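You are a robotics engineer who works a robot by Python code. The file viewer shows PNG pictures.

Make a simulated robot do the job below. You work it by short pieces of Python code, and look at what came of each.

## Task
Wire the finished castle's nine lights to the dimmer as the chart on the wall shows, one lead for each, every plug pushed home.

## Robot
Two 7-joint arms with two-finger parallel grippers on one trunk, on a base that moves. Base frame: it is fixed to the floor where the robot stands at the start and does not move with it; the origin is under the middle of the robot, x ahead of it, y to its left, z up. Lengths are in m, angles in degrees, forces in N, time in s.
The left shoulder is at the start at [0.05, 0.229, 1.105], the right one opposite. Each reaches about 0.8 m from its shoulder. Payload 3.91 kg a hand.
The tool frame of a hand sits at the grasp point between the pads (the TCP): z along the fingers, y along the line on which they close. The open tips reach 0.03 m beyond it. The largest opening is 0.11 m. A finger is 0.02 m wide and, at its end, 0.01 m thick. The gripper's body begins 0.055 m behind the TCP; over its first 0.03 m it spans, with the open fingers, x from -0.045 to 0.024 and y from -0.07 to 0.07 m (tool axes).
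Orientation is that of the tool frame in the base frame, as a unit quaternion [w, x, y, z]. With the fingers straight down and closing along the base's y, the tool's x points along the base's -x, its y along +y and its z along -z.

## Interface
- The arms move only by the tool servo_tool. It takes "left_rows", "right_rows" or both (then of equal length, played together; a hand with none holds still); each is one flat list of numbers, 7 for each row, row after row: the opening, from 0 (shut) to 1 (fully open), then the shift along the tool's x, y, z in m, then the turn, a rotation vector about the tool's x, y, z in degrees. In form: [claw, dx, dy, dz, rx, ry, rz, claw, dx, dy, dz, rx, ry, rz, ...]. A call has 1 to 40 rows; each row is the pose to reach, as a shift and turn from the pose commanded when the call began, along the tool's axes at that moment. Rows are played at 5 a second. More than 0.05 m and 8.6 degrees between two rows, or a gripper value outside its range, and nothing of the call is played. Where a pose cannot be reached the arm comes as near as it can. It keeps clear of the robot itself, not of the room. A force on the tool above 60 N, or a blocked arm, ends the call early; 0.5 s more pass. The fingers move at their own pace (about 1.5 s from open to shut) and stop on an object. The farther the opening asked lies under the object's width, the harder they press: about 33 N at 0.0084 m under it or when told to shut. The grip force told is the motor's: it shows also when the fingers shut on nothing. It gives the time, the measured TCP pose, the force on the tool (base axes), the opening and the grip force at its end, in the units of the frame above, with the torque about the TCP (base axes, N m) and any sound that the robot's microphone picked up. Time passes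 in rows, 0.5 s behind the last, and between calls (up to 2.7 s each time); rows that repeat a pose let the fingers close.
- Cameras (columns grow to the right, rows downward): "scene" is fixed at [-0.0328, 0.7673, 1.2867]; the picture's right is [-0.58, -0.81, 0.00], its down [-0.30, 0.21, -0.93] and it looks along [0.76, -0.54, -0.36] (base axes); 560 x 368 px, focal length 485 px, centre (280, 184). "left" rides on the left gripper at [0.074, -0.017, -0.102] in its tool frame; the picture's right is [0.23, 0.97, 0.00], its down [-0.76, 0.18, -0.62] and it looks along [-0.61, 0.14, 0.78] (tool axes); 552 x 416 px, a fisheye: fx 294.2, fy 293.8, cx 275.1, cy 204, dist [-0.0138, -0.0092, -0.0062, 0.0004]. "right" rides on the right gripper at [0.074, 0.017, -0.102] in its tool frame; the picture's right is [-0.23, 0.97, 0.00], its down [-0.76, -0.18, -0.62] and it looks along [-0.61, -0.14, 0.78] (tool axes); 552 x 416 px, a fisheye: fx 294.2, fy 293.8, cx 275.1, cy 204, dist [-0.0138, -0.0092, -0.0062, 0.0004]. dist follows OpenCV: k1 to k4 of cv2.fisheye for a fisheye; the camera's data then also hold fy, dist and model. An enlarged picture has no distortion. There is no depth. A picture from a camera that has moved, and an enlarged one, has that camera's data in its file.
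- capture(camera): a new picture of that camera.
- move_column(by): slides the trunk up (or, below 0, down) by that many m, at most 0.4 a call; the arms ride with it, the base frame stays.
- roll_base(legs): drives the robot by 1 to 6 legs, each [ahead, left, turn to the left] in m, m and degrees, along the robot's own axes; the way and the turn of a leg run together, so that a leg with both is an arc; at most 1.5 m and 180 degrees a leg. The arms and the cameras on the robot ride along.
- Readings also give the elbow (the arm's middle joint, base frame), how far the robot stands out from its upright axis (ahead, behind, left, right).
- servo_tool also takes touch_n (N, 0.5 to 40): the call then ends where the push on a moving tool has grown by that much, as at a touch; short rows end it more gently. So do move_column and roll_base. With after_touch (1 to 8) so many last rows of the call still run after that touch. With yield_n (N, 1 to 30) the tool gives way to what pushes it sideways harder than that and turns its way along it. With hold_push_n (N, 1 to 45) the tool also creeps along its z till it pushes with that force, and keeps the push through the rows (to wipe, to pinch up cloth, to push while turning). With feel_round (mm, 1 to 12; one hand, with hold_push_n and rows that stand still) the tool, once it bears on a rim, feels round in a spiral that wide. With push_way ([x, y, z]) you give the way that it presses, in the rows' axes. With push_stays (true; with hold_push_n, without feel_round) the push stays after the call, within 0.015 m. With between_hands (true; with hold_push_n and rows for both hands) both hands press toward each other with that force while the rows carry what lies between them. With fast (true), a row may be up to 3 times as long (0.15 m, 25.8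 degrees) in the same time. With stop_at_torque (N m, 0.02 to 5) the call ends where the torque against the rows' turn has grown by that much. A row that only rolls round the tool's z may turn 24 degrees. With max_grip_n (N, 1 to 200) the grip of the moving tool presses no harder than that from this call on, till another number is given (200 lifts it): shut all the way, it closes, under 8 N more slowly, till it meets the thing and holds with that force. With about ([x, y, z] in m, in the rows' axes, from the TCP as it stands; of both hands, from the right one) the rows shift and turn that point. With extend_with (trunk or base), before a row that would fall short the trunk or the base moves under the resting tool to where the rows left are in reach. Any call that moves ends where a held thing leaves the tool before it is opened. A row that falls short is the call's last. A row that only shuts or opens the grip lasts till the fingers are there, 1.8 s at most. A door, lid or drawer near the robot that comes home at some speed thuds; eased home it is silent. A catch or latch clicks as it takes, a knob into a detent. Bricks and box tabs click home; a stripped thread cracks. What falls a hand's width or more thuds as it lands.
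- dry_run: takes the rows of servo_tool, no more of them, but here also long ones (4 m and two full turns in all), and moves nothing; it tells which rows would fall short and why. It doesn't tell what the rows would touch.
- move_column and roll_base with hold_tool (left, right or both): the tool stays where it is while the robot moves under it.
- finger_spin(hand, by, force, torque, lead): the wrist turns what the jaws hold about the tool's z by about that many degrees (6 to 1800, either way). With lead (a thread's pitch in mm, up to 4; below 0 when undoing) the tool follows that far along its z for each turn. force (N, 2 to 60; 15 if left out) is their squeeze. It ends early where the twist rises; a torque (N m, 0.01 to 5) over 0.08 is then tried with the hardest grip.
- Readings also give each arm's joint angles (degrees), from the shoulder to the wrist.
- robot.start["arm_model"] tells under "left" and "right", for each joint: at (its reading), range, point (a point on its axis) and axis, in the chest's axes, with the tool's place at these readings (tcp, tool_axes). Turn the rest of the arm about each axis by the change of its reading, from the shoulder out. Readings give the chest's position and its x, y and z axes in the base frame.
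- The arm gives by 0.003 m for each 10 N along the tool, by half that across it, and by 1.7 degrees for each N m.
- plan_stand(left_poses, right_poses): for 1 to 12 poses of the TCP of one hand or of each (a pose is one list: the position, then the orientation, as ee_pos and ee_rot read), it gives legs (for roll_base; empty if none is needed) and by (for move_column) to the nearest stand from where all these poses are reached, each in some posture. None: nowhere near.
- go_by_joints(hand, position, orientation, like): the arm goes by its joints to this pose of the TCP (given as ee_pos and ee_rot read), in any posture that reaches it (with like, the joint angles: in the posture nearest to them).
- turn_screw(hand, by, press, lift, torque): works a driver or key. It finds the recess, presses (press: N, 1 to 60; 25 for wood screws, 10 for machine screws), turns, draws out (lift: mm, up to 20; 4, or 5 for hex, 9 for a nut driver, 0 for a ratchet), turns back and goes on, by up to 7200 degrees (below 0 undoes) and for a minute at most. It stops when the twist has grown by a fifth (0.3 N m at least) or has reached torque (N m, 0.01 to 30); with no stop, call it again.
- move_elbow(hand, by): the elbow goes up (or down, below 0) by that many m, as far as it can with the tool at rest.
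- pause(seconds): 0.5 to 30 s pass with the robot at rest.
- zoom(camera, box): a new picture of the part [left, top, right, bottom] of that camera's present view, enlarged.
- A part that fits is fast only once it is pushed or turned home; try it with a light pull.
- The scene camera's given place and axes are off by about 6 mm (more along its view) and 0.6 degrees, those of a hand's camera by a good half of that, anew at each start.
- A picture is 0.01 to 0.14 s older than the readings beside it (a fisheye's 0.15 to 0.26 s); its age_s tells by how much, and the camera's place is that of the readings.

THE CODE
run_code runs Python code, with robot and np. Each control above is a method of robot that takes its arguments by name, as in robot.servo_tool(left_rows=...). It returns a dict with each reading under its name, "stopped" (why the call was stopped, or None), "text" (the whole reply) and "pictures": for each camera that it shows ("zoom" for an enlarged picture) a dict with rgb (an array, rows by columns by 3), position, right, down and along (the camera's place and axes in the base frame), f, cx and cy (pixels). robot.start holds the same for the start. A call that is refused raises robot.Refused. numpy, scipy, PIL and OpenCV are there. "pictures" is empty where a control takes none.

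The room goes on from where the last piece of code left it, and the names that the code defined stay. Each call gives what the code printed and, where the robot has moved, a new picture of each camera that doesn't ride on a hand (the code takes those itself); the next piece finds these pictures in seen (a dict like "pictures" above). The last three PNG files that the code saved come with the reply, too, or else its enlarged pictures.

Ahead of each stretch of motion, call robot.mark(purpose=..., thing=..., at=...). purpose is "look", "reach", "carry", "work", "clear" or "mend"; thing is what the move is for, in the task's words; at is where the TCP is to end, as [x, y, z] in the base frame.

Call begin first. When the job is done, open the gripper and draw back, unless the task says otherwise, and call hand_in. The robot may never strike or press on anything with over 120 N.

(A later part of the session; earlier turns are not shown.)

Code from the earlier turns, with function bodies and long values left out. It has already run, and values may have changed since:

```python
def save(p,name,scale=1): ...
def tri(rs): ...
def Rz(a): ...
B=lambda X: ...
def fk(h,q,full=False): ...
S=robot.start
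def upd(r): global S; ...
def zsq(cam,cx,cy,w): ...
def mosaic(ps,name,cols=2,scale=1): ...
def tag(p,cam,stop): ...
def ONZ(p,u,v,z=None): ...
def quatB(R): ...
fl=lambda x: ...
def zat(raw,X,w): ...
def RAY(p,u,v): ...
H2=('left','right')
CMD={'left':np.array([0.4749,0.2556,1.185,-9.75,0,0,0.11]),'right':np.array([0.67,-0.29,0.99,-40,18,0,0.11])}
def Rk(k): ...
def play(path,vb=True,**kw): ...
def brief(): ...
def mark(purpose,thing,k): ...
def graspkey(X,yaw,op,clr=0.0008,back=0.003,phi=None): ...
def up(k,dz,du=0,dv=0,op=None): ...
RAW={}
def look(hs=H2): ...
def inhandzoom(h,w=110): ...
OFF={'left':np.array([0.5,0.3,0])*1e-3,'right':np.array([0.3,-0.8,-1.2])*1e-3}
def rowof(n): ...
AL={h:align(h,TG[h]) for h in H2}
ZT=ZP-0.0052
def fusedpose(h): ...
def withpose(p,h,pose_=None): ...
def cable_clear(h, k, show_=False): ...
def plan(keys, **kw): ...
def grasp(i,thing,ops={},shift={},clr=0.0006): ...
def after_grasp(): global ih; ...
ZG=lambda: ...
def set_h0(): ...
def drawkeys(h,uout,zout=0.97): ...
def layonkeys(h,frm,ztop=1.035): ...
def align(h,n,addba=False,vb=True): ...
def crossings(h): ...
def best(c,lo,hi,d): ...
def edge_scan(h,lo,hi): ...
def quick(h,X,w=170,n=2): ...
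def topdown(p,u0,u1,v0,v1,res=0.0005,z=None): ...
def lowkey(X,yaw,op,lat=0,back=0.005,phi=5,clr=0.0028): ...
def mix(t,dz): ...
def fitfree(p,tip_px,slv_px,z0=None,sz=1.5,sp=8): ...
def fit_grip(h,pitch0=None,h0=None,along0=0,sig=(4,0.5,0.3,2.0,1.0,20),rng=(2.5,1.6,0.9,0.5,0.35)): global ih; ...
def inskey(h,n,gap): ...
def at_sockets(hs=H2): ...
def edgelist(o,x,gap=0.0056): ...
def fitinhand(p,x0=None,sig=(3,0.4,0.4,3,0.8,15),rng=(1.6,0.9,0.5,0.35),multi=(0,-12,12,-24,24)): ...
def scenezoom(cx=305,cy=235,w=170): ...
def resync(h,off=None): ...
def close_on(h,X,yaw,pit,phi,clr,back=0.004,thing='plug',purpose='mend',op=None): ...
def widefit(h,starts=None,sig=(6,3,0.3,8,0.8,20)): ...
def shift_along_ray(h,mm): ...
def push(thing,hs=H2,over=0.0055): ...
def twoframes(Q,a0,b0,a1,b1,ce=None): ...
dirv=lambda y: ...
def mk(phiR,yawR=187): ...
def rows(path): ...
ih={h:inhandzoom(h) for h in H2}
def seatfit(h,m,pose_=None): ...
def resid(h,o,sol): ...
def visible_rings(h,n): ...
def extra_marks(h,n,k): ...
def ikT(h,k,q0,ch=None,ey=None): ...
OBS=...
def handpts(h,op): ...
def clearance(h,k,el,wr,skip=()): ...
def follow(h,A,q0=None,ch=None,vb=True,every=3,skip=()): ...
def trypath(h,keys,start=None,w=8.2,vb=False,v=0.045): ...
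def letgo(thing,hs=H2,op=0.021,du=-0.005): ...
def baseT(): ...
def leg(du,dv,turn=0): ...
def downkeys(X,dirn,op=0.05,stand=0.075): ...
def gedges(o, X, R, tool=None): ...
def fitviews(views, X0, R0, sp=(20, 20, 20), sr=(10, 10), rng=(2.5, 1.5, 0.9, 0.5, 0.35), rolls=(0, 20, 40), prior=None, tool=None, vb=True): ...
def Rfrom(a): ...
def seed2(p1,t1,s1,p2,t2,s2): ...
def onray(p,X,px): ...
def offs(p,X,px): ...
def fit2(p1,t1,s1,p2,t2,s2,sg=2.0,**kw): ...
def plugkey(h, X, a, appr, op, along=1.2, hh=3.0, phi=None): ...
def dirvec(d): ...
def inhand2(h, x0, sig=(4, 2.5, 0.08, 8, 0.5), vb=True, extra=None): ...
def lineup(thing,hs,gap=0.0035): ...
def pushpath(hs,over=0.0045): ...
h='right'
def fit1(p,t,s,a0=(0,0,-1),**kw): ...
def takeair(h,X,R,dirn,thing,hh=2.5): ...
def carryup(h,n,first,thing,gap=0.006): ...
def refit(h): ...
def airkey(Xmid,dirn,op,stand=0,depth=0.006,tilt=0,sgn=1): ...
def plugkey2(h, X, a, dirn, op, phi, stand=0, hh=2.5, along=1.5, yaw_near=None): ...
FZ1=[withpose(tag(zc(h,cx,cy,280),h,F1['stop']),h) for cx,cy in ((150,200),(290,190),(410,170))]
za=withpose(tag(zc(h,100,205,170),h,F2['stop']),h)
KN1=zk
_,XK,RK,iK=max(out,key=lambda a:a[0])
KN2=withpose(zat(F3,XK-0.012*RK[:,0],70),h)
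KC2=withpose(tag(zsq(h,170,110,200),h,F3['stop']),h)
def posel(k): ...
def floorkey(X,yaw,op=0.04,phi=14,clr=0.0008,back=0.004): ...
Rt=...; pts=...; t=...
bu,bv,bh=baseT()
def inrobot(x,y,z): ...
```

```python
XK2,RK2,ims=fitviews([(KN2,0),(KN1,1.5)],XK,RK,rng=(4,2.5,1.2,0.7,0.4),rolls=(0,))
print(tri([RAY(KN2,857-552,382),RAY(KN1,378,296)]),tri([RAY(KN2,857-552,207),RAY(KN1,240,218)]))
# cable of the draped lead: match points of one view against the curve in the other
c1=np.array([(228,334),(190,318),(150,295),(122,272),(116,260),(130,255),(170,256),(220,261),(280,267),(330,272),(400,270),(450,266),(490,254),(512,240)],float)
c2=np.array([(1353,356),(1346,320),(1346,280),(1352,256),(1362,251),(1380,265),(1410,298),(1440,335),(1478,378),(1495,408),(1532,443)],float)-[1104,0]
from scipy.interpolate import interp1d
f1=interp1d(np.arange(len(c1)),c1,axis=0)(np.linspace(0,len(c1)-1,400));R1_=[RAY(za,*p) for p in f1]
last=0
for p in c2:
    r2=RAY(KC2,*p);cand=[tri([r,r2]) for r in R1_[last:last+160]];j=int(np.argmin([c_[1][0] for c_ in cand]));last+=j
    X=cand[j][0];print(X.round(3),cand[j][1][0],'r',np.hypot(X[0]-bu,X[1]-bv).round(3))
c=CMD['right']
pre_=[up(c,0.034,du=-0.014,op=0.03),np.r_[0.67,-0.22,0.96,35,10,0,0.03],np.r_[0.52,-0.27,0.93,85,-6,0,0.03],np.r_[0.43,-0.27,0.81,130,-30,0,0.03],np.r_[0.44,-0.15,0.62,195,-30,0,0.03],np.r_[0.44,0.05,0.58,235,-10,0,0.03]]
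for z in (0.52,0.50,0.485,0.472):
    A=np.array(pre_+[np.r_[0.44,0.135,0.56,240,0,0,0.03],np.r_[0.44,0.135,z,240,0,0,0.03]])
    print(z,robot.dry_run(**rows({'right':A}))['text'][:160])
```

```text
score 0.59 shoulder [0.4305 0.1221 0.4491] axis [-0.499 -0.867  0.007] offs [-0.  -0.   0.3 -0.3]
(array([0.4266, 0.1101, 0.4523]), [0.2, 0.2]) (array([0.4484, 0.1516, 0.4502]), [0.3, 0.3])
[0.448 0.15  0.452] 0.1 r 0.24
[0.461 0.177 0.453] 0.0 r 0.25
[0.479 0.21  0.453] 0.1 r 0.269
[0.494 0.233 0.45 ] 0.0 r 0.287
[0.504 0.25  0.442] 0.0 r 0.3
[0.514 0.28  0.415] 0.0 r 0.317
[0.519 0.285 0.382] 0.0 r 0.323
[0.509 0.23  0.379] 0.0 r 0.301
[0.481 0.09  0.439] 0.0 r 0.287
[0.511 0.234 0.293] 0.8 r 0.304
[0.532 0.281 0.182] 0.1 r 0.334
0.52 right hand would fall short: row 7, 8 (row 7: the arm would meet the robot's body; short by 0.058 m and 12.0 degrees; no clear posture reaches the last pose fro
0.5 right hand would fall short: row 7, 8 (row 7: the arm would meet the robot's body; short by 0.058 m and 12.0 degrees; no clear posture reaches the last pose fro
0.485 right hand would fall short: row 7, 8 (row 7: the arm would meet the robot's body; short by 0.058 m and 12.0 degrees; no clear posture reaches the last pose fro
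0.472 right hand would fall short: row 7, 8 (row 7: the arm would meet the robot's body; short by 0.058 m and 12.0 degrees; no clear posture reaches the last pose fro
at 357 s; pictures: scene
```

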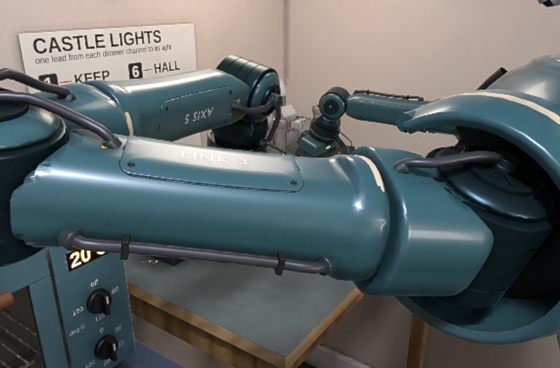

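```python
OBS['legL']=([0.548,0.24,0],[0.592,0.285,0.8]);OBS['legR']=([0.548,-0.50,0],[0.592,-0.455,0.8])
def torobot(p,base):
    a=np.radians(base[2]);d=np.array(p[:2])-base[:2];return np.array([d[0]*np.cos(a)+d[1]*np.sin(a),-d[0]*np.sin(a)+d[1]*np.cos(a)])
def fromrobot(r,base):
    a=np.radians(base[2]);return np.array(base[:2])+[r[0]*np.cos(a)-r[1]*np.sin(a),r[0]*np.sin(a)+r[1]*np.cos(a)]
def rekey(k,b0,b1,dz=0):
    k=np.array(k,float).copy();k[:2]=fromrobot(torobot(k,np.array(b0)),np.array(b1));k[3]+=b1[2]-b0[2];k[2]+=dz;return k
def arcleg(b1,b0=None):
    b0=np.array(baseT() if b0 is None else b0);d=torobot(b1,b0);th=np.radians(b1[2]-b0[2])
    if abs(th)>1e-3: d=np.linalg.solve(np.array([[np.sin(th),np.cos(th)-1],[1-np.cos(th),np.sin(th)]])/th,d)
    return [float(d[0]),float(d[1]),float(b1[2]-b0[2])]
def chestat(b,z): return np.array([b[0],b[1],z]),Rz(np.radians(b[2]))
a_,b_=ONZ(FZ1[1],850-552,275,0.005),ONZ(FZ1[1],870-552,283,0.005);print('G near plug',a_,b_,np.degrees(np.arctan2(*(a_-b_)[1::-1])))
a2,b2=ONZ(FZ1[1],767-552,243,0.005),ONZ(FZ1[1],792-552,249,0.005);print('F near plug',a2,b2,np.degrees(np.arctan2(*(a2-b2)[1::-1])))
B0=np.array(baseT());BG=np.array([0.155,-0.06,58.])
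gG=floorkey([0.554,-0.18,0],55);side=rekey(up(gG,0.07),BG,B0,0.347);print(gG,side,arcleg(BG))
c=up(CMD['right'],0,du=-0.005,op=0.021)
kR=[up(c,0.034,du=-0.01),np.r_[0.62,-0.27,0.95,-5,14,0,0.05],np.r_[0.44,-0.33,0.87,-10,10,0,0.05],np.r_[0.31,-0.30,0.65,-12,10,0,0.05],up(side,0,op=0.05)]
path=trypath('right',kR,c,vb=True)
kL=[np.r_[0.54,0.325,1.0,-10,-25,0,0.0206]];pl=trypath('left',kL)
```

```text
G near plug [ 0.554  -0.1787  0.005 ] [ 0.5389 -0.2068  0.005 ] 61.90998147967046
F near plug [ 0.6172 -0.0565  0.005 ] [ 0.6033 -0.0947  0.005 ] 70.01778863243509
[ 0.542  -0.1972  0.0323 55.     14.      0.      0.04  ] [  0.2287  -0.2229   0.4493 -13.      14.       0.       0.04  ] [-0.16089060255467746, -0.21560422055677914, 68.0]
0 [ 0.798 -0.208  0.898  0.    21.67 ] [ 71  37 -65  66  65 -75  15] 0.0 0.0 elb [ 0.43 -0.26  1.05] wr [ 0.73 -0.21  1.07] clear 0.01 boxes 0
2 [ 0.745 -0.222  0.936 -1.115 19.759] [ 71  47 -63  81  68 -82  20] 0.0 0.0 elb [ 0.4  -0.3   1.06] wr [ 0.68 -0.22  1.11] clear 0.068 boxes 5
4 [ 0.664 -0.253  0.948 -3.664 15.728] [ 69  61 -61  96  74 -87  24] 0.0 0.0 elb [ 0.33 -0.34  1.08] wr [ 0.61 -0.25  1.13] clear 0.096 top 0
6 [ 0.582 -0.284  0.945 -6.109 12.885] [ 65  77 -60 108  81 -84  25] 0.0 0.0 elb [ 0.25 -0.36  1.1 ] wr [ 0.54 -0.28  1.13] clear 0.093 top 0
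8 [ 0.506 -0.315  0.914 -8.361 10.896] [ 59  93 -65 115  85 -74  22] 0.0 0.0 elb [ 0.18 -0.36  1.13] wr [ 0.47 -0.31  1.1 ] clear 0.063 top 5
10 [  0.435  -0.33    0.866 -10.094  10.   ] [ 54 105 -76 121  83 -59  20] 0.0 0.0 elb [ 0.12 -0.34  1.17] wr [ 0.4  -0.32  1.05] clear 0.079 top 5
12 [  0.382  -0.324   0.796 -10.992  10.   ] [ 49 107 -89 122  72 -42  25] 0.0 0.0 elb [ 0.12 -0.34  1.17] wr [ 0.35 -0.32  0.98] clear 0.111 top 8
14 [  0.342  -0.313   0.719 -11.57   10.   ] [  45  100 -103  118   52  -29   41] 0.0 0.0 elb [ 0.14 -0.35  1.15] wr [ 0.31 -0.31  0.91] clear 0.116 wall 15
16 [  0.305  -0.298   0.64  -12.062  10.014] [  39   89 -112  109   19  -21   74] 0.0 0.0 elb [ 0.18 -0.36  1.1 ] wr [ 0.27 -0.29  0.83] clear 0.108 wall 15
18 [  0.271  -0.274   0.563 -12.515  10.971] [  19   76 -104   97  -14  -22  109] 0.0 0.0 elb [ 0.2  -0.35  1.04] wr [ 0.24 -0.27  0.75] clear 0.119 wall 15
20 [  0.241  -0.241   0.487 -12.869  12.894] [  5  61 -96  81 -33 -24 126] 0.0 0.0 elb [ 0.19 -0.31  0.96] wr [ 0.2  -0.23  0.67] clear 0.154 wall 15
22 [  0.229  -0.223   0.449 -13.     14.   ] [  0  53 -92  71 -41 -24 133] 0.0 0.0 elb [ 0.18 -0.28  0.93] wr [ 0.18 -0.21  0.63] clear 0.182 wall 15
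worst (np.float64(0.01), 'boxes', 0, 0)
23 every row is in reach
worst (np.float64(0.048), 'oven', 8, 1)
7 every row is in reach
at 360 s; pictures: scene
```

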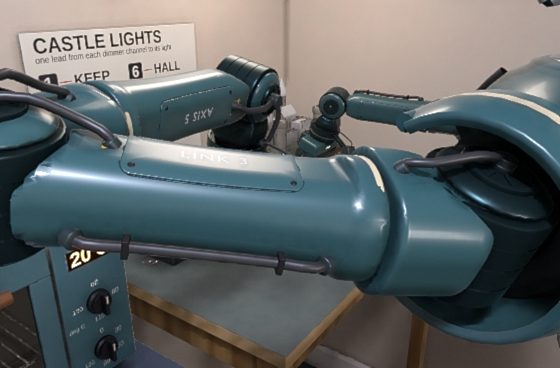

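```python
letgo('channel 6 lead in HALL',('right',),du=-0.005)
c=CMD['right']
side=rekey(up(floorkey([0.554,-0.18,0],60),0.045),BG,B0,0.347);side[6]=0.05
kR=[up(c,0.034,du=-0.01),np.r_[0.62,-0.27,0.95,-5,14,0,0.05],np.r_[0.44,-0.33,0.87,-8,10,0,0.05],np.r_[0.31,-0.30,0.65,-8,10,0,0.05],side]
path=plan({'right':kR},w=8.2,v=0.045);n=len(path['right'])
pl=plan({'left':kL},w=4)['left'];path['left']=np.vstack([pl]+[pl[-1]]*(n-len(pl)))
t=robot.dry_run(**rows(path))['text'];print(n,t)
if 'every row' in t:
    mark('mend','leads that fell to the floor',side);play(path)
    look()
    for h in H2: withpose(RAW[h],h)
    save(RAW['left'],'a.png',2);save(RAW['right'],'b.png',2);print(S['stands out'],S['trunk travel left (down, up)'])
```

```text
released [(0.0215, [-0.1, -0.4, -0.5])] []
23 every row is in reach
l [0.5421 0.3249 1.0014] d [ 2.1 -0.1  1.4] [-0.2 -0.  -0.2] op 0.0206 gr 0.1 F [-0.1  0.6  0. ] elb [0.532 0.597 1.178] q [106, 53, -99, 121, -56, 98, -112]
r [ 0.2265 -0.2231  0.4259] d [-1.8  1.6  1.6] [ 0.3 -0.1  0. ] op 0.0506 gr 0.0 F [-0.2 -0.5  1.1] elb [ 0.186 -0.267  0.905] q [0, 49, -92, 62, -51, -20, 139]
t 365.8 stopped None chest z 1.1265 ["left joints allow a turn about the tool's z of: [60.0, -300.0]", "right joints allow a turn about the tool's z of: [240.0, -340.0]"]
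l79 cam-cmd [ 0.6 -0.9  1.2] [-0.13 -0.22 -0.12] read-cam in tool [-1.1  1.1 -0.8]
r79 cam-cmd [-0.6 -0.2  0.8] [ 0.11 -0.25 -0.06] read-cam in tool [ 1.2  1.6 -1.1]
[0.435, 0.295, 0.526, 0.509] [-0.347, 0.156]
at 366 s; pictures: scene, a.png, b.png
```

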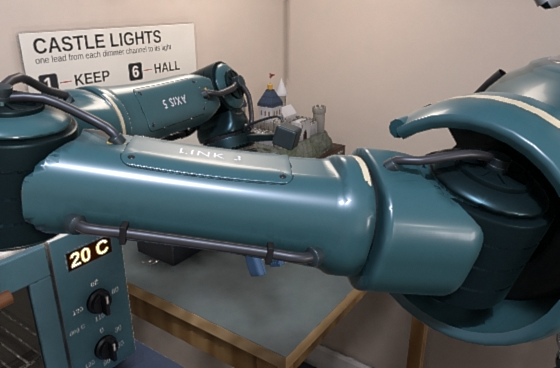

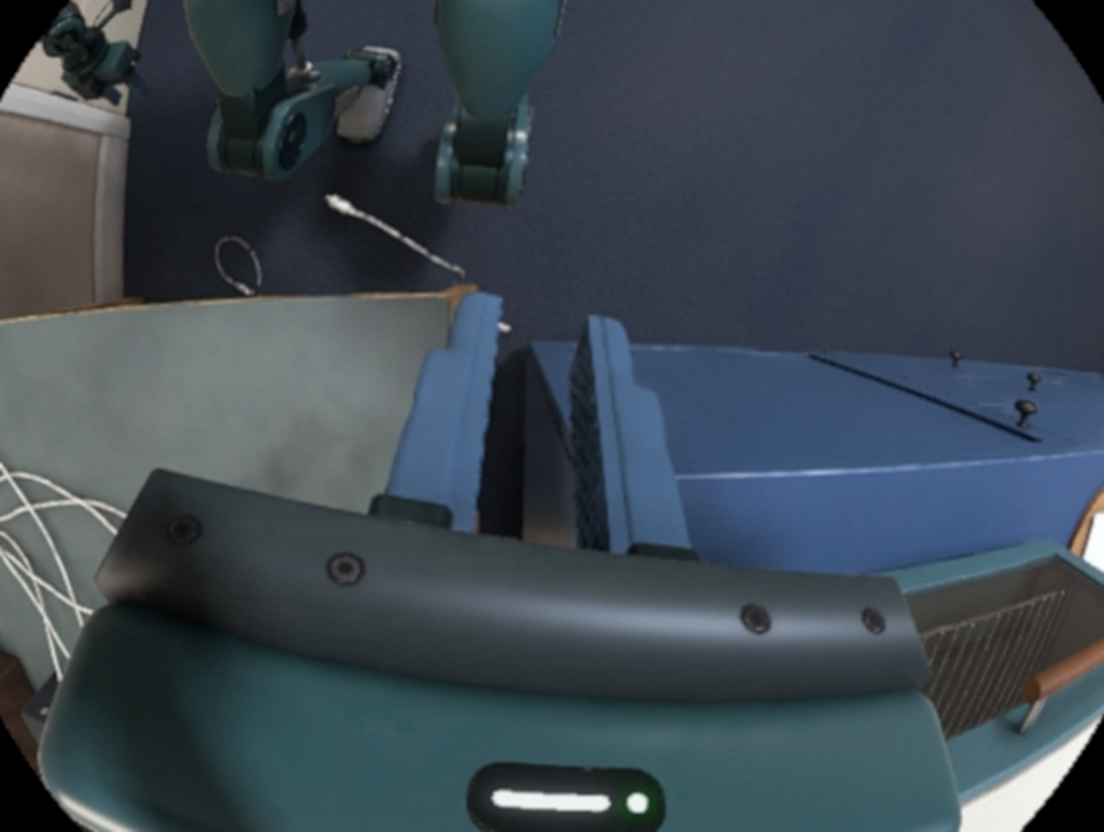

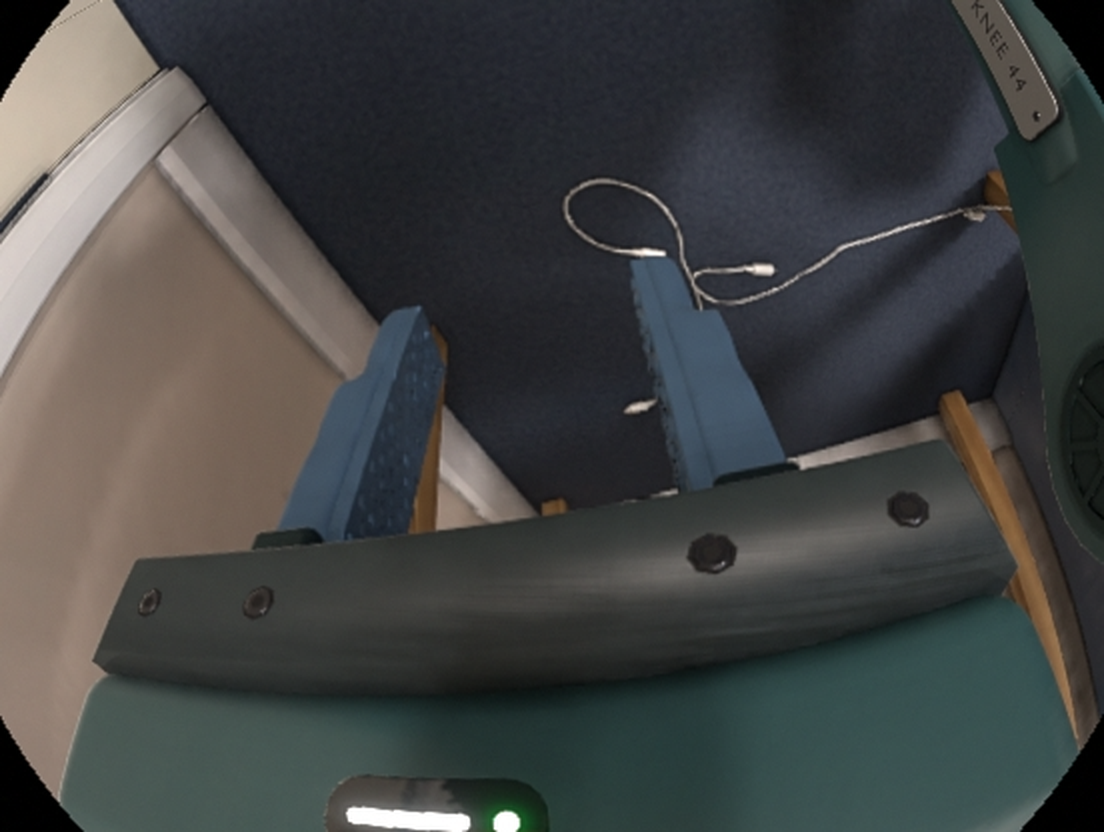

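```python
zf=withpose(tag(zsq('right',340,125,150),'right',RAW['right']['stop']),'right');FZ2=zf
img=np.clip(topdown(zf,0.36,0.75,-0.36,0.04,res=0.0006,z=0.003)*1.5,0,255).astype(np.uint8)
mosaic([img,zf],'a.png')
```

```text
at 369 s; pictures: a.png
```

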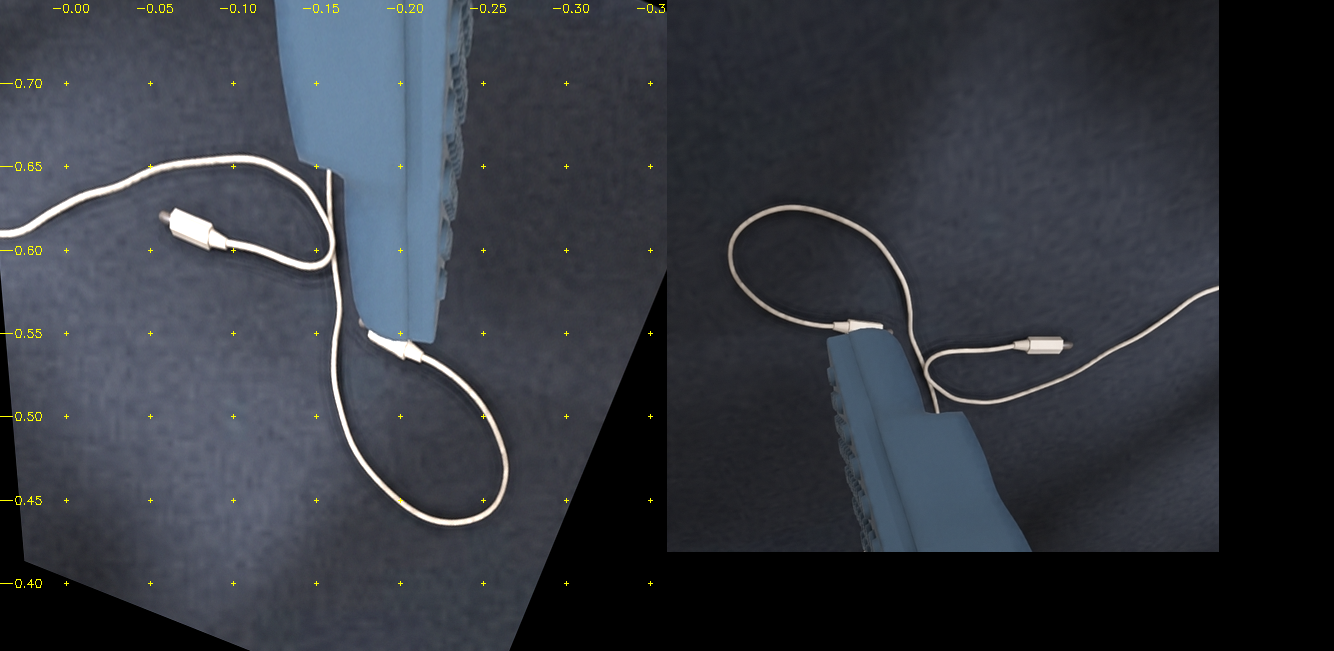

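```python
def gobase(b1,purpose,thing,h='right',**kw):
    b0=np.array(baseT());k=rekey(CMD[h],b0,b1);mark(purpose,thing,k)
    old={a:CMD[a].copy() for a in H2}
    upd(robot.roll_base(legs=[arcleg(b1)],**kw));b2=np.array(baseT())
    for a in H2: CMD[a]=rekey(old[a],b0,b2);resync(a)
    brief();print('base',np.round(b2,3),S['stands out'])
gobase(np.array([0.03,0.03,40.]),'mend','leads that fell to the floor')
look()
for h in H2: withpose(RAW[h],h)
save(RAW['left'],'a.png',2);save(RAW['right'],'b.png',2)
```

```text
l [0.1331 0.3655 1.0005] d [0. 0. 0.] [0. 0. 0.] op 0.0206 gr 0.2 F [ 0.1  0.5 -0.3] elb [-0.083  0.536  1.178] q [106, 53, -99, 121, -56, 98, -112]
r [ 0.351  -0.2282  0.426 ] d [0. 0. 0.] [0. 0. 0.] op 0.0506 gr 0.1 F [0.7 0.5 0.6] elb [ 0.356 -0.289  0.907] q [0, 49, -92, 62, -51, -20, 139]
t 371.5 stopped None chest z 1.1249 []
base [ 0.029  0.021 40.3  ] [0.435, 0.295, 0.526, 0.509]
l80 cam-cmd [ 0.7 -0.3  0.3] [-0.11 -0.06  0.01] read-cam in tool [0.2 0.7 0.5]
r80 cam-cmd [ 2.8 -1.  -0.8] [ 0.02 -0.02  0.01] read-cam in tool [ 1.2  2.6 -1.1]
at 372 s; pictures: scene, a.png, b.png
```

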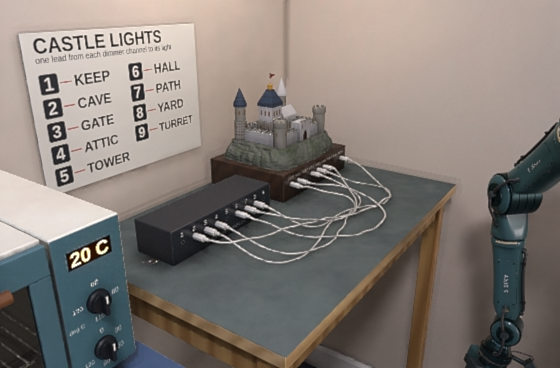

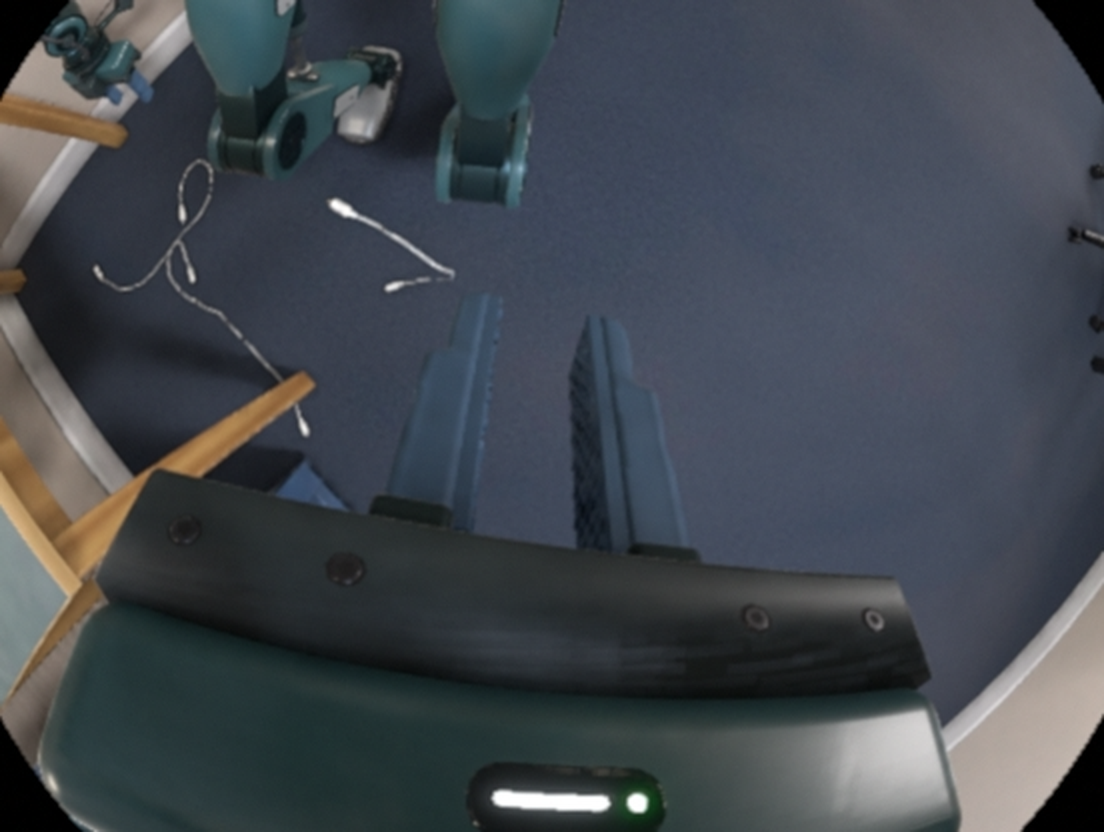

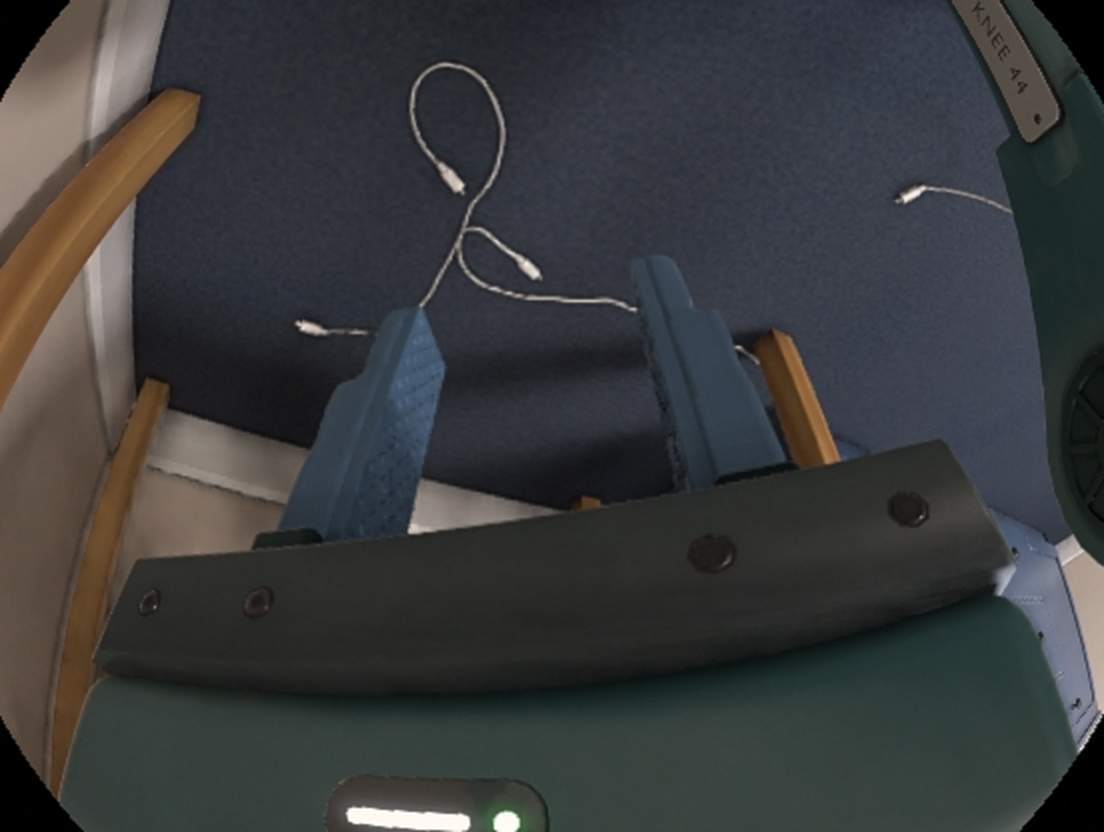

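```python
Bc=np.array(baseT())
def polar(r,az,z): return np.r_[fromrobot([r*np.cos(np.radians(az)),r*np.sin(np.radians(az))],Bc),z]
def probe(h,keys): return robot.dry_run(**rows({h:np.array(keys)}))['text'][:130]
az=-78;yw=Bc[2]+az+180   # pin heading inward; positive lean points the fingers inward
for ph,r_,z in ((20,0.26,0.47),(45,0.30,0.43),(45,0.32,0.43),(45,0.34,0.43)):
    k0=np.r_[polar(0.42,az,0.50),yw,ph,0,0.02];k1=np.r_[polar(r_,az,0.54 if r_<0.29 else z),yw,ph,0,0.02];k2=np.r_[polar(r_,az,z),yw,ph,0,0.02]
    print(ph,r_,z,probe('right',[k0,k1,k2]))
p=RAW['left'];e_=ONZ(p,392/2,288/2,0.005);print('lower plug',e_,torobot(e_,Bc),torobot(ONZ(p,340/2,207/2,0.452),Bc),torobot(ONZ(p,453/2,274/2,0.44),Bc))
```

```text
20 0.26 0.47 right hand would fall short: row 3 (row 3: the arm would meet the robot's body; short by 0.01 m and 0.0 degrees; no clear posture 
45 0.3 0.43 right hand would fall short: row 2, 3 (row 2: the arm would meet the robot's body; short by 0.032 m and 0.0 degrees; no clear post
45 0.32 0.43 right hand would fall short: row 2, 3 (row 2: the arm would meet the robot's body; short by 0.009 m and 0.0 degrees; no clear post
45 0.34 0.43 every row is in reach
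lower plug [0.2993 0.2396 0.005 ] [ 0.3469 -0.0083] [ 0.2335 -0.0116] [0.2905 0.1332]
at 375 s; pictures: scene
```

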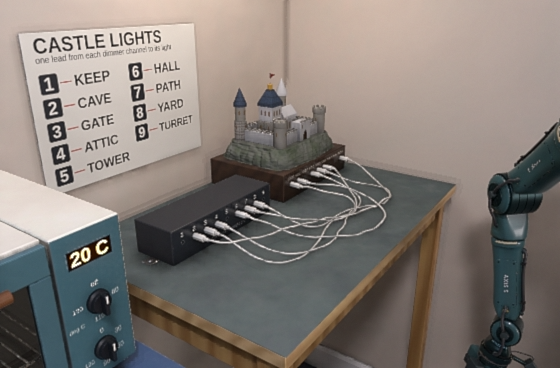

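```python
look(('left',));withpose(RAW['left'],'left')
zE=withpose(tag(zsq('left',170,103,50),'left',RAW['left']['stop']),'left')
zE2=withpose(tag(zsq('left',200,125,110),'left',RAW['left']['stop']),'left')
mosaic([zE,zE2],'a.png')
```

```text
l81 cam-cmd [ 0.4 -0.6  0.3] [-0.1  -0.07  0.02] read-cam in tool [-0.2  0.7  0.3]
at 377 s; pictures: a.png
```

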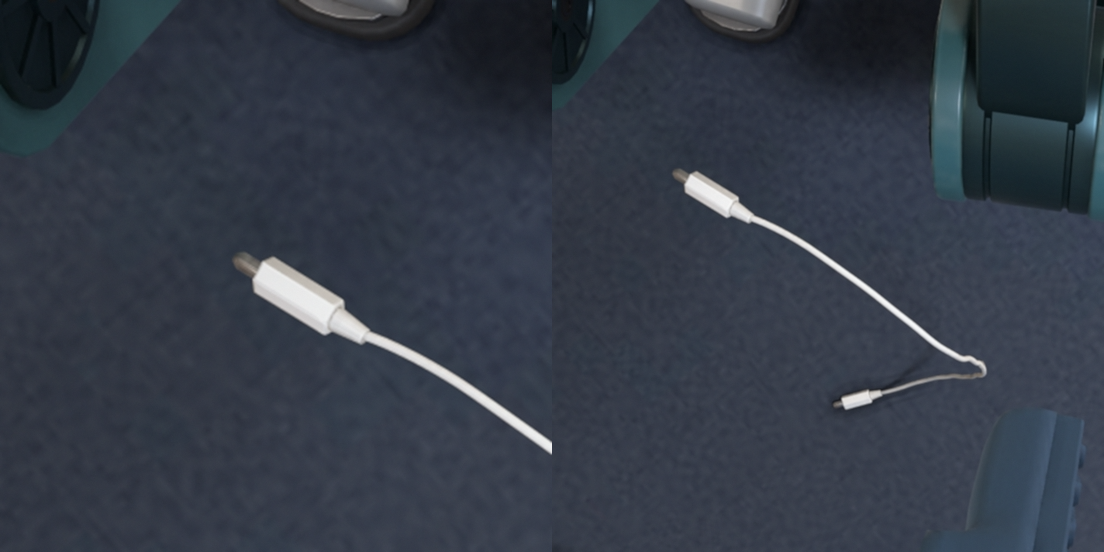

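```python
a_,b_=ONZ(zE,236,258,0.453),ONZ(zE,366,337,0.453);yE=np.degrees(np.arctan2(*(a_-b_)[1::-1]));XE=(a_+b_)/2+0.0125*dirvec(yE)
print(XE,yE,np.linalg.norm(a_-b_),torobot(XE,Bc))
def topkey(X,yaw,op,zs,phi=14,clr=0.0008,back=0.004):
    g=graspkey(X,yaw,op,clr=clr,back=back,phi=phi);g[2]+=zs-ZT;return g
c=CMD['left']
for yw in (yE,yE+360):
  for ph in (14,26):
    g=topkey(XE,yw,0.04,0.45,phi=ph)
    mid=np.r_[fromrobot([0.36,0.14],Bc),0.75,(c[3]+yw)/2,0,0,0.04]
    print(round(yw),ph);path=trypath('left',[mid,up(g,0.05),g],w=8.4)
    follow('left',path['left'],every=40)
```

```text
[0.2173 0.1538 0.453 ] -69.79196908680663 0.04192527267860824 [ 0.2289 -0.0207]
-70 14
worst (np.float64(0.253), 'top', 8, 11)
18 left hand would fall short: row 16, 17, 18 (row 16: the arm would meet the robot's body; short by 0.045 m and 3.0 degrees; no clear posture reaches the last pose from here; it does with the base -0.071 m ahead and -0.071 to the left; with extend_with the robot looks for a place from which the rows are in reach)
0 [  0.139   0.365   0.989  37.491 -23.794] [ 105   52 -100  121  -59   97 -114] 0.0 0.0 elb [-0.07  0.54  1.18] wr [0.2  0.41 1.16] clear 0.369 top 3
17 [  0.21    0.173   0.482 -69.792  14.   ] [  51   -2 -145   69 -136   22 -170] 4.4 3.2 elb [0.11 0.36 0.92] wr [0.18 0.21 0.67] clear 0.27 legL 8
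worst (np.float64(0.253), 'top', 8, 11)
-70 26
worst (np.float64(0.259), 'top', 8, 11)
19 left hand would fall short: row 16, 17, 18, 19 (row 16: the arm would meet the robot's body; short by 0.004 m and 1.0 degrees; no clear posture reaches the last pose from here; it does with the base -0.071 m ahead and -0.071 to the left; with extend_with the robot looks for a place from which the rows are in reach)
0 [  0.139   0.365   0.989  37.469 -24.063] [ 105   52 -100  121  -59   97 -114] 0.0 0.0 elb [-0.07  0.54  1.18] wr [0.2  0.41 1.16] clear 0.368 top 3
18 [  0.208   0.178   0.482 -69.792  26.   ] [  51    3 -145   67 -141    6 -170] 3.7 2.9 elb [0.09 0.38 0.92] wr [0.17 0.25 0.65] clear 0.273 legL 8
worst (np.float64(0.259), 'top', 8, 11)
290 14
worst (np.float64(0.222), 'top', 11, 16)
34 left hand would fall short: row 31, 32, 33, 34 (row 31: the arm would meet the robot's body; short by 0.013 m and 3.0 degrees; no clear posture reaches the last pose from here; it does with the base -0.071 m ahead and -0.071 to the left; with extend_with the robot looks for a place from which the rows are in reach)
0 [  0.136   0.366   0.995  42.584 -24.495] [ 106   53 -100  121  -57   96 -110] 0.0 0.0 elb [-0.08  0.54  1.18] wr [0.19 0.42 1.17] clear 0.374 top 3
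33 [  0.21    0.173   0.482 290.208  14.   ] [  29   11 -100   66 -136   43  143] 0.0 0.0 elb [0.01 0.36 0.86] wr [0.19 0.22 0.67] clear 0.27 legL 8
worst (np.float64(0.222), 'top', 11, 16)
290 26
worst (np.float64(0.221), 'top', 11, 17)
34 left hand would fall short: row 31, 32, 33, 34 (row 31: the arm would meet the robot's body; short by 0.016 m and 4.0 degrees; no clear posture reaches the last pose from here; it does with the base -0.071 m ahead and -0.071 to the left; with extend_with the robot looks for a place from which the rows are in reach)
0 [  0.136   0.366   0.995  42.63  -24.615] [ 106   53 -100  121  -57   96 -110] 0.0 0.0 elb [-0.08  0.54  1.18] wr [0.19 0.42 1.17] clear 0.374 top 3
33 [  0.208   0.178   0.482 290.208  26.   ] [  30   15 -100   64 -115   31  123] 0.0 0.0 elb [-0.01  0.37  0.86] wr [0.18 0.26 0.65] clear 0.273 legL 8
worst (np.float64(0.221), 'top', 11, 17)
at 387 s; pictures: scene
```

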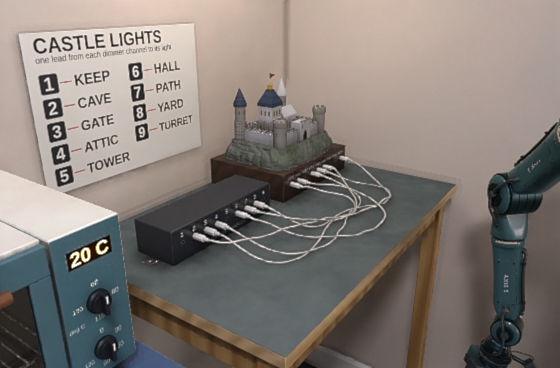

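```python
azE=23.
for ph in (-22,-32):
    g=np.r_[polar(0.333,azE,0.435),Bc[2]+azE,ph,0,0.04];hv=up(g,0);hv[:3]-=0.06*Rk(g)[:,2]
    mid=np.r_[fromrobot([0.36,0.17],Bc),0.75,Bc[2]+12,ph,0,0.04]
    print(ph);path=trypath('left',[mid,hv,g],w=8.4);follow('left',path['left'],every=40)
```

```text
-22
worst (np.float64(0.261), 'top', 3, 6)
15 every row is in reach
0 [  0.138   0.368   0.987  40.624 -24.894] [ 105   52 -100  120  -59   96 -112] 0.0 0.0 elb [-0.08  0.54  1.17] wr [0.2  0.42 1.16] clear 0.367 top 3
14 [  0.179   0.319   0.435  63.3   -22.   ] [  34    1 -106   16  -75   49 -146] 0.0 0.0 elb [0.06 0.33 0.86] wr [0.21 0.38 0.61] clear 0.281 legL 14
worst (np.float64(0.261), 'top', 3, 6)
-32
worst (np.float64(0.258), 'top', 3, 6)
16 left hand would fall short: row 14, 15, 16 (row 14: the arm is stretched; short by 0.013 m and 0.0 degrees; the last pose is in reach with the trunk moved by -0.1 m; with extend_with the robot looks for a place from which the rows are in reach)
0 [  0.138   0.368   0.988  40.584 -25.693] [ 105   52 -100  120  -58   97 -112] 0.0 0.0 elb [-0.08  0.54  1.17] wr [0.2  0.42 1.16] clear 0.367 top 3
15 [  0.179   0.319   0.435  63.3   -32.   ] [  34   -2 -109    7  -63   57 -156] 14.4 3.4 elb [0.07 0.32 0.86] wr [0.21 0.4  0.61] clear 0.277 legL 14
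worst (np.float64(0.258), 'top', 3, 6)
at 392 s; pictures: scene
```

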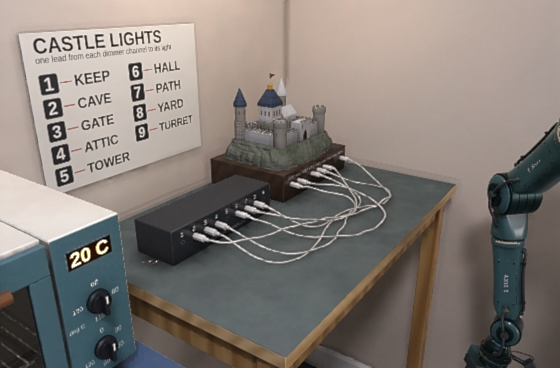

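```python
h='left';ph=-22
g=np.r_[polar(0.335,azE,0.435),Bc[2]+azE,ph,0,0.04];hv=g.copy();hv[:3]-=0.07*Rk(g)[:,2]
mid=np.r_[fromrobot([0.36,0.17],Bc),0.75,Bc[2]+12,ph,0,0.04]
mark('mend','lead draped on the base',g);play(plan({h:[mid,hv]},w=8.4,v=0.045))
look((h,));withpose(RAW[h],h);OFF[h]=fusedpose(h)[0]-CMD[h][:3]
zE3=withpose(zat(RAW[h],polar(0.315,azE,0.43),200),h)
mosaic([RAW[h],zE3],'a.png')
```

```text
l [0.1913 0.3424 0.4997] d [-0.3 -1.8 -0.2] [-0.4 -0.1 -0.1] op 0.0396 gr 0.1 F [0.  0.9 0.4] elb [0.038 0.421 0.91 ] q [46, 17, -111, 50, -82, 50, -127]
r [ 0.3511 -0.2283  0.4261] d [ 0.1 -0.1  0.1] [-0.  -0.1 -0.1] op 0.0506 gr 0.0 F [0.3 0.2 0.1] elb [ 0.356 -0.29   0.905] q [0, 49, -92, 63, -51, -20, 138]
t 395.7 stopped None chest z 1.1243 ["left joints allow a turn about the tool's z of: [40.0, -310.0]"]
l82 cam-cmd [-0.6 -0.7  0.3] [-0.4  -0.08 -0.13] read-cam in tool [ 0.5 -0.8  0.8]
at 396 s; pictures: scene, a.png
```

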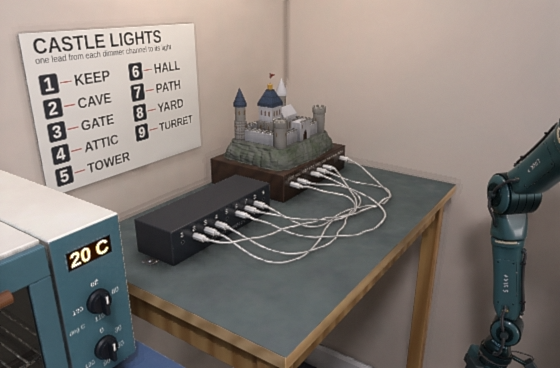

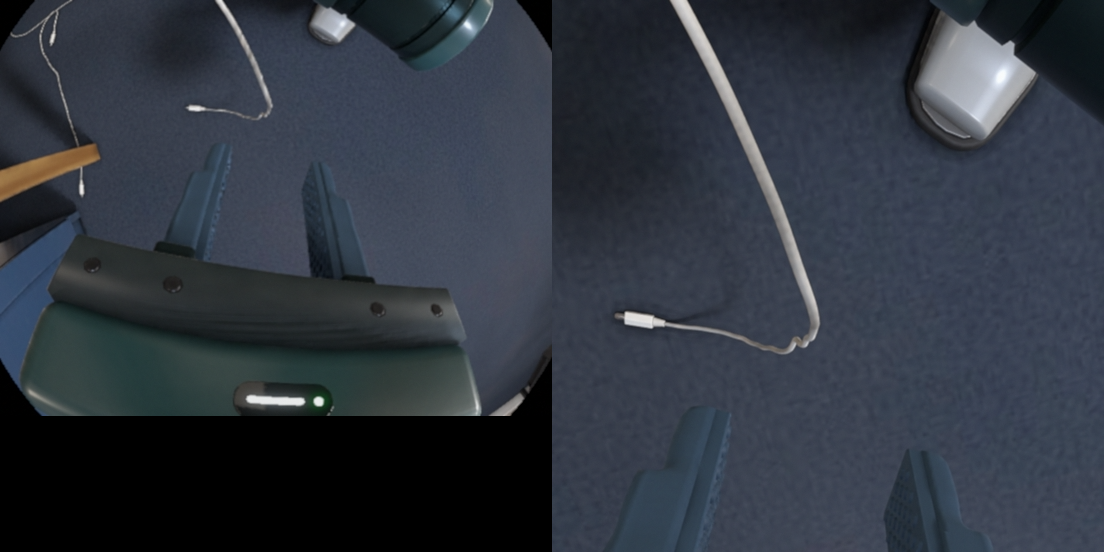

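```python
for px,z in (((750-552,140),0.452),((785-552,235),0.448),((805-552,290),0.435),((815-552,325),0.41),((808-552,342),0.37),((795-552,343),0.3)):
    X=ONZ(zE3,*px,z);r_=torobot(X,Bc);print(z,X.round(4),'r',np.hypot(*r_).round(4),'az',np.degrees(np.arctan2(r_[1],r_[0])).round(1))
# cable width along the bend gives its distance
g_=zE3['rgb'].astype(float).mean(2);o,_=zE3['pose']
for y in (20,80,140,200,240,270,295,315):
    row=g_[y,100:300];m=row>(row.max()+np.median(row))/2;w=m.sum();x0=100+np.flatnonzero(m).mean();print(y,round(x0,1),w,ONZ(zE3,x0,y,0.452).round(4))
print(torobot(o,Bc),o[2])
```

```text
0.452 [0.1798 0.2594 0.452 ] r 0.2816 az 17.4
0.448 [0.1773 0.2802 0.448 ] r 0.298 az 19.9
0.435 [0.1749 0.2928 0.435 ] r 0.3079 az 21.5
0.41 [0.1729 0.3018 0.41  ] r 0.315 az 22.6
0.37 [0.1742 0.3064 0.37  ] r 0.3197 az 22.8
0.3 [0.1765 0.3057 0.3   ] r 0.32 az 22.3
20 137.5 16 [0.186  0.2342 0.452 ]
80 168.0 15 [0.1829 0.2465 0.452 ]
140 195.5 14 [0.1804 0.2593 0.452 ]
200 221.5 12 [0.1781 0.2728 0.452 ]
240 237.0 11 [0.1769 0.282  0.452 ]
270 247.0 11 [0.1763 0.2891 0.452 ]
295 256.5 10 [0.1756 0.2952 0.452 ]
315 244.4 9 [0.1797 0.299  0.452 ]
[0.3043 0.1136] 0.6221907230097027
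at 396 s; pictures: none, as the robot has not moved
```

```python
azE=22.6
for ph,r_,z in ((-22,0.328,0.425),(-22,0.332,0.425),(-16,0.330,0.418),(-26,0.332,0.43)):
    g=np.r_[polar(r_,azE,z),Bc[2]+azE,ph,0,0.04];m=g.copy();m[:3]-=0.025*Rk(g)[:,2]
    print(ph,r_,z,probe(h,[m,g,up(g,0,op=0)]))
```

```text
-22 0.328 0.425 left hand would fall short: row 2, 3 (row 2: the arm is stretched; short by 0.009 m and 0.0 degrees; the last pose is in reach wit
-22 0.332 0.425 left hand would fall short: row 2, 3 (row 2: the arm is stretched; short by 0.012 m and 0.0 degrees; the last pose is in reach wit
-16 0.33 0.418 every row is in reach
-26 0.332 0.43 left hand would fall short: row 2, 3 (row 2: the arm is stretched; short by 0.023 m and 0.0 degrees; the last pose is in reach wit
at 399 s; pictures: scene
```

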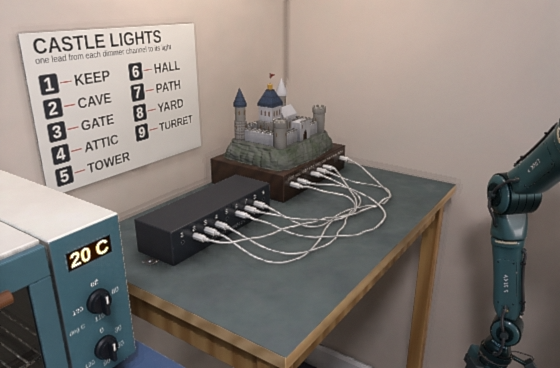

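```python
ok=None
for ph,r_,z in ((-16,0.324,0.418),(-16,0.327,0.418),(-16,0.330,0.418)):
    g=np.r_[polar(r_,azE,z),Bc[2]+azE,ph,0,0.03];m=g.copy();m[:3]-=0.03*Rk(g)[:,2]
    t=probe(h,[m,g,up(g,0,op=0)]);print(ph,r_,z,t)
    if 'every row' in t: ok=g;break
A=plan({h:[m,g]},v=0.025)[h];A=np.vstack([A,A[-1],up(g,0,op=0)])
mark('mend','lead draped on the base',g);play({h:A})
look((h,));withpose(RAW[h],h);ih[h]=inhandzoom(h,160);mosaic([RAW[h],ih[h]],'a.png')
```

```text
-16 0.324 0.418 every row is in reach
l [0.1765 0.3091 0.4183] d [-0.5 -0.8  0.3] [ 0.2  0.2 -0.1] op 0.0015 gr 32.4 F [-0.4 -0.4 -0.4] elb [0.051 0.325 0.859] q [33, 2, -110, 21, -80, 41, -138]
r [ 0.3508 -0.2283  0.426 ] d [-0.3 -0.1  0. ] [0. 0. 0.] op 0.0506 gr 0.1 F [-0.2 -0.7  0.6] elb [ 0.357 -0.29   0.908] q [0, 49, -92, 62, -51, -20, 139]
t 403.7 stopped None chest z 1.1253 ["left joints allow a turn about the tool's z of: [30.0, -310.0]"]
l83 cam-cmd [ 1.2 -0.7 -0.3] [ 0.13  0.21 -0.09] read-cam in tool [ 1.   1.4 -0.4]
at 404 s; pictures: scene, a.png
```

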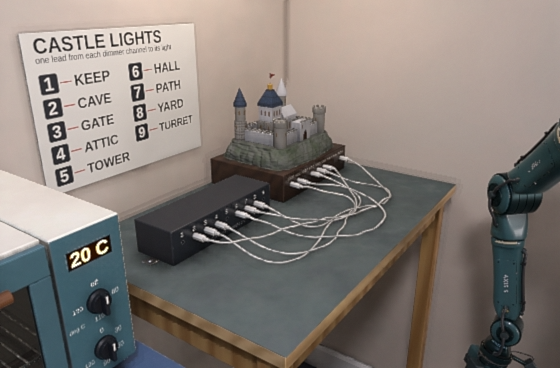

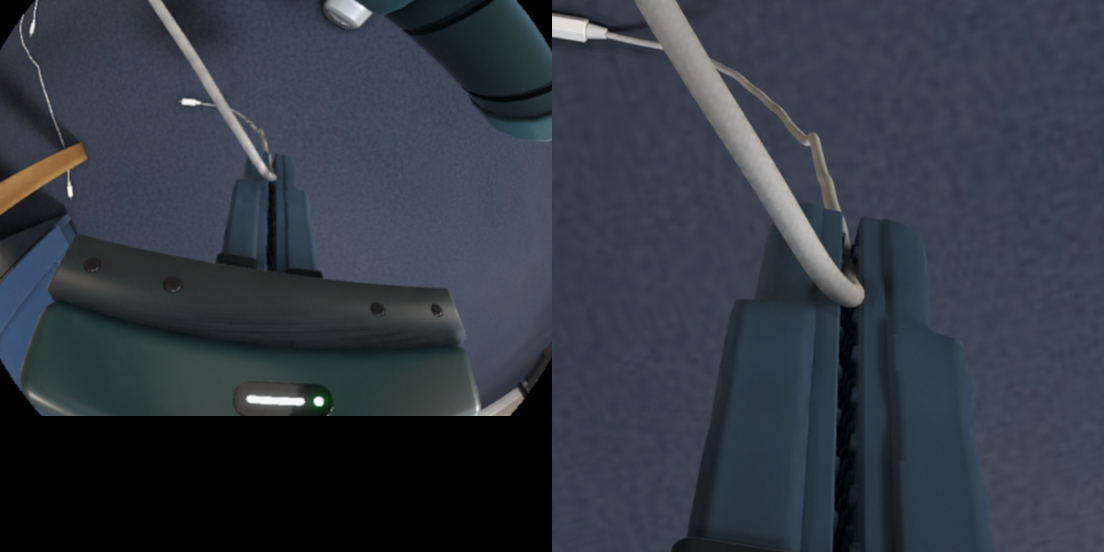

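```python
def rk(x,y,z,yw,ph,op=0,base=None):
    b=Bc if base is None else base;return np.r_[fromrobot([x,y],b),z,b[2]+yw,ph,0,op]
kL=[rk(0.33,0.09,0.47,30,-16),rk(0.335,0.045,0.62,48,-14),rk(0.36,0.035,0.78,62,-12),rk(0.385,0.03,0.95,70,-10)]
path=plan({h:kL},v=0.03,acc=5);print(len(path[h]));follow(h,path[h],every=30)
t=robot.dry_run(**rows(path))['text'];print(t)
if 'every row' in t:
    mark('mend','lead draped on the base',kL[-1]);play(path)
    look();ims=[]
    for a in H2: withpose(RAW[a],a)
    mosaic([RAW['left'],RAW['right']],'a.png')
```

```text
23
0 [  0.182   0.31    0.422  63.465 -16.   ] [  34    2 -111   22  -80   41 -136] 0.0 0.0 elb [0.05 0.33 0.86] wr [0.2  0.36 0.6 ] clear 0.28 legL 3
22 [  0.304   0.293   0.95  110.3   -10.   ] [ 99  27 -98 110 -79  75 -29] 0.0 0.0 elb [0.06 0.51 1.17] wr [0.29 0.32 1.14] clear 0.234 top 0
worst (np.float64(0.179), 'top', 4, 14)
every row is in reach
l [0.3041 0.2935 0.95  ] d [ 0.6  0.1 -0. ] [-0.  -0.3  0. ] op 0.0012 gr 33.1 F [-0.2 -1.  -0.7] elb [0.055 0.505 1.171] q [100, 27, -98, 110, -78, 74, -30]
r [ 0.3509 -0.2283  0.4261] d [-0.1 -0.1  0.1] [0. 0. 0.] op 0.0506 gr 0.1 F [-0.5  0.1  0.4] elb [ 0.357 -0.29   0.908] q [0, 49, -92, 62, -51, -20, 139]
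t 411.6 stopped None chest z 1.1256 ["left joints allow a turn about the tool's z of: [140.0, -240.0]"]
l84 cam-cmd [ 1.1 -0.5  0.8] [-0.1  -0.27 -0.03] read-cam in tool [-0.9  0.3  0.7]
r84 cam-cmd [ 2.9 -1.3 -0.6] [ 0.04 -0.02 -0.01] read-cam in tool [ 1.2  2.9 -1. ]
at 412 s; pictures: scene, a.png
```

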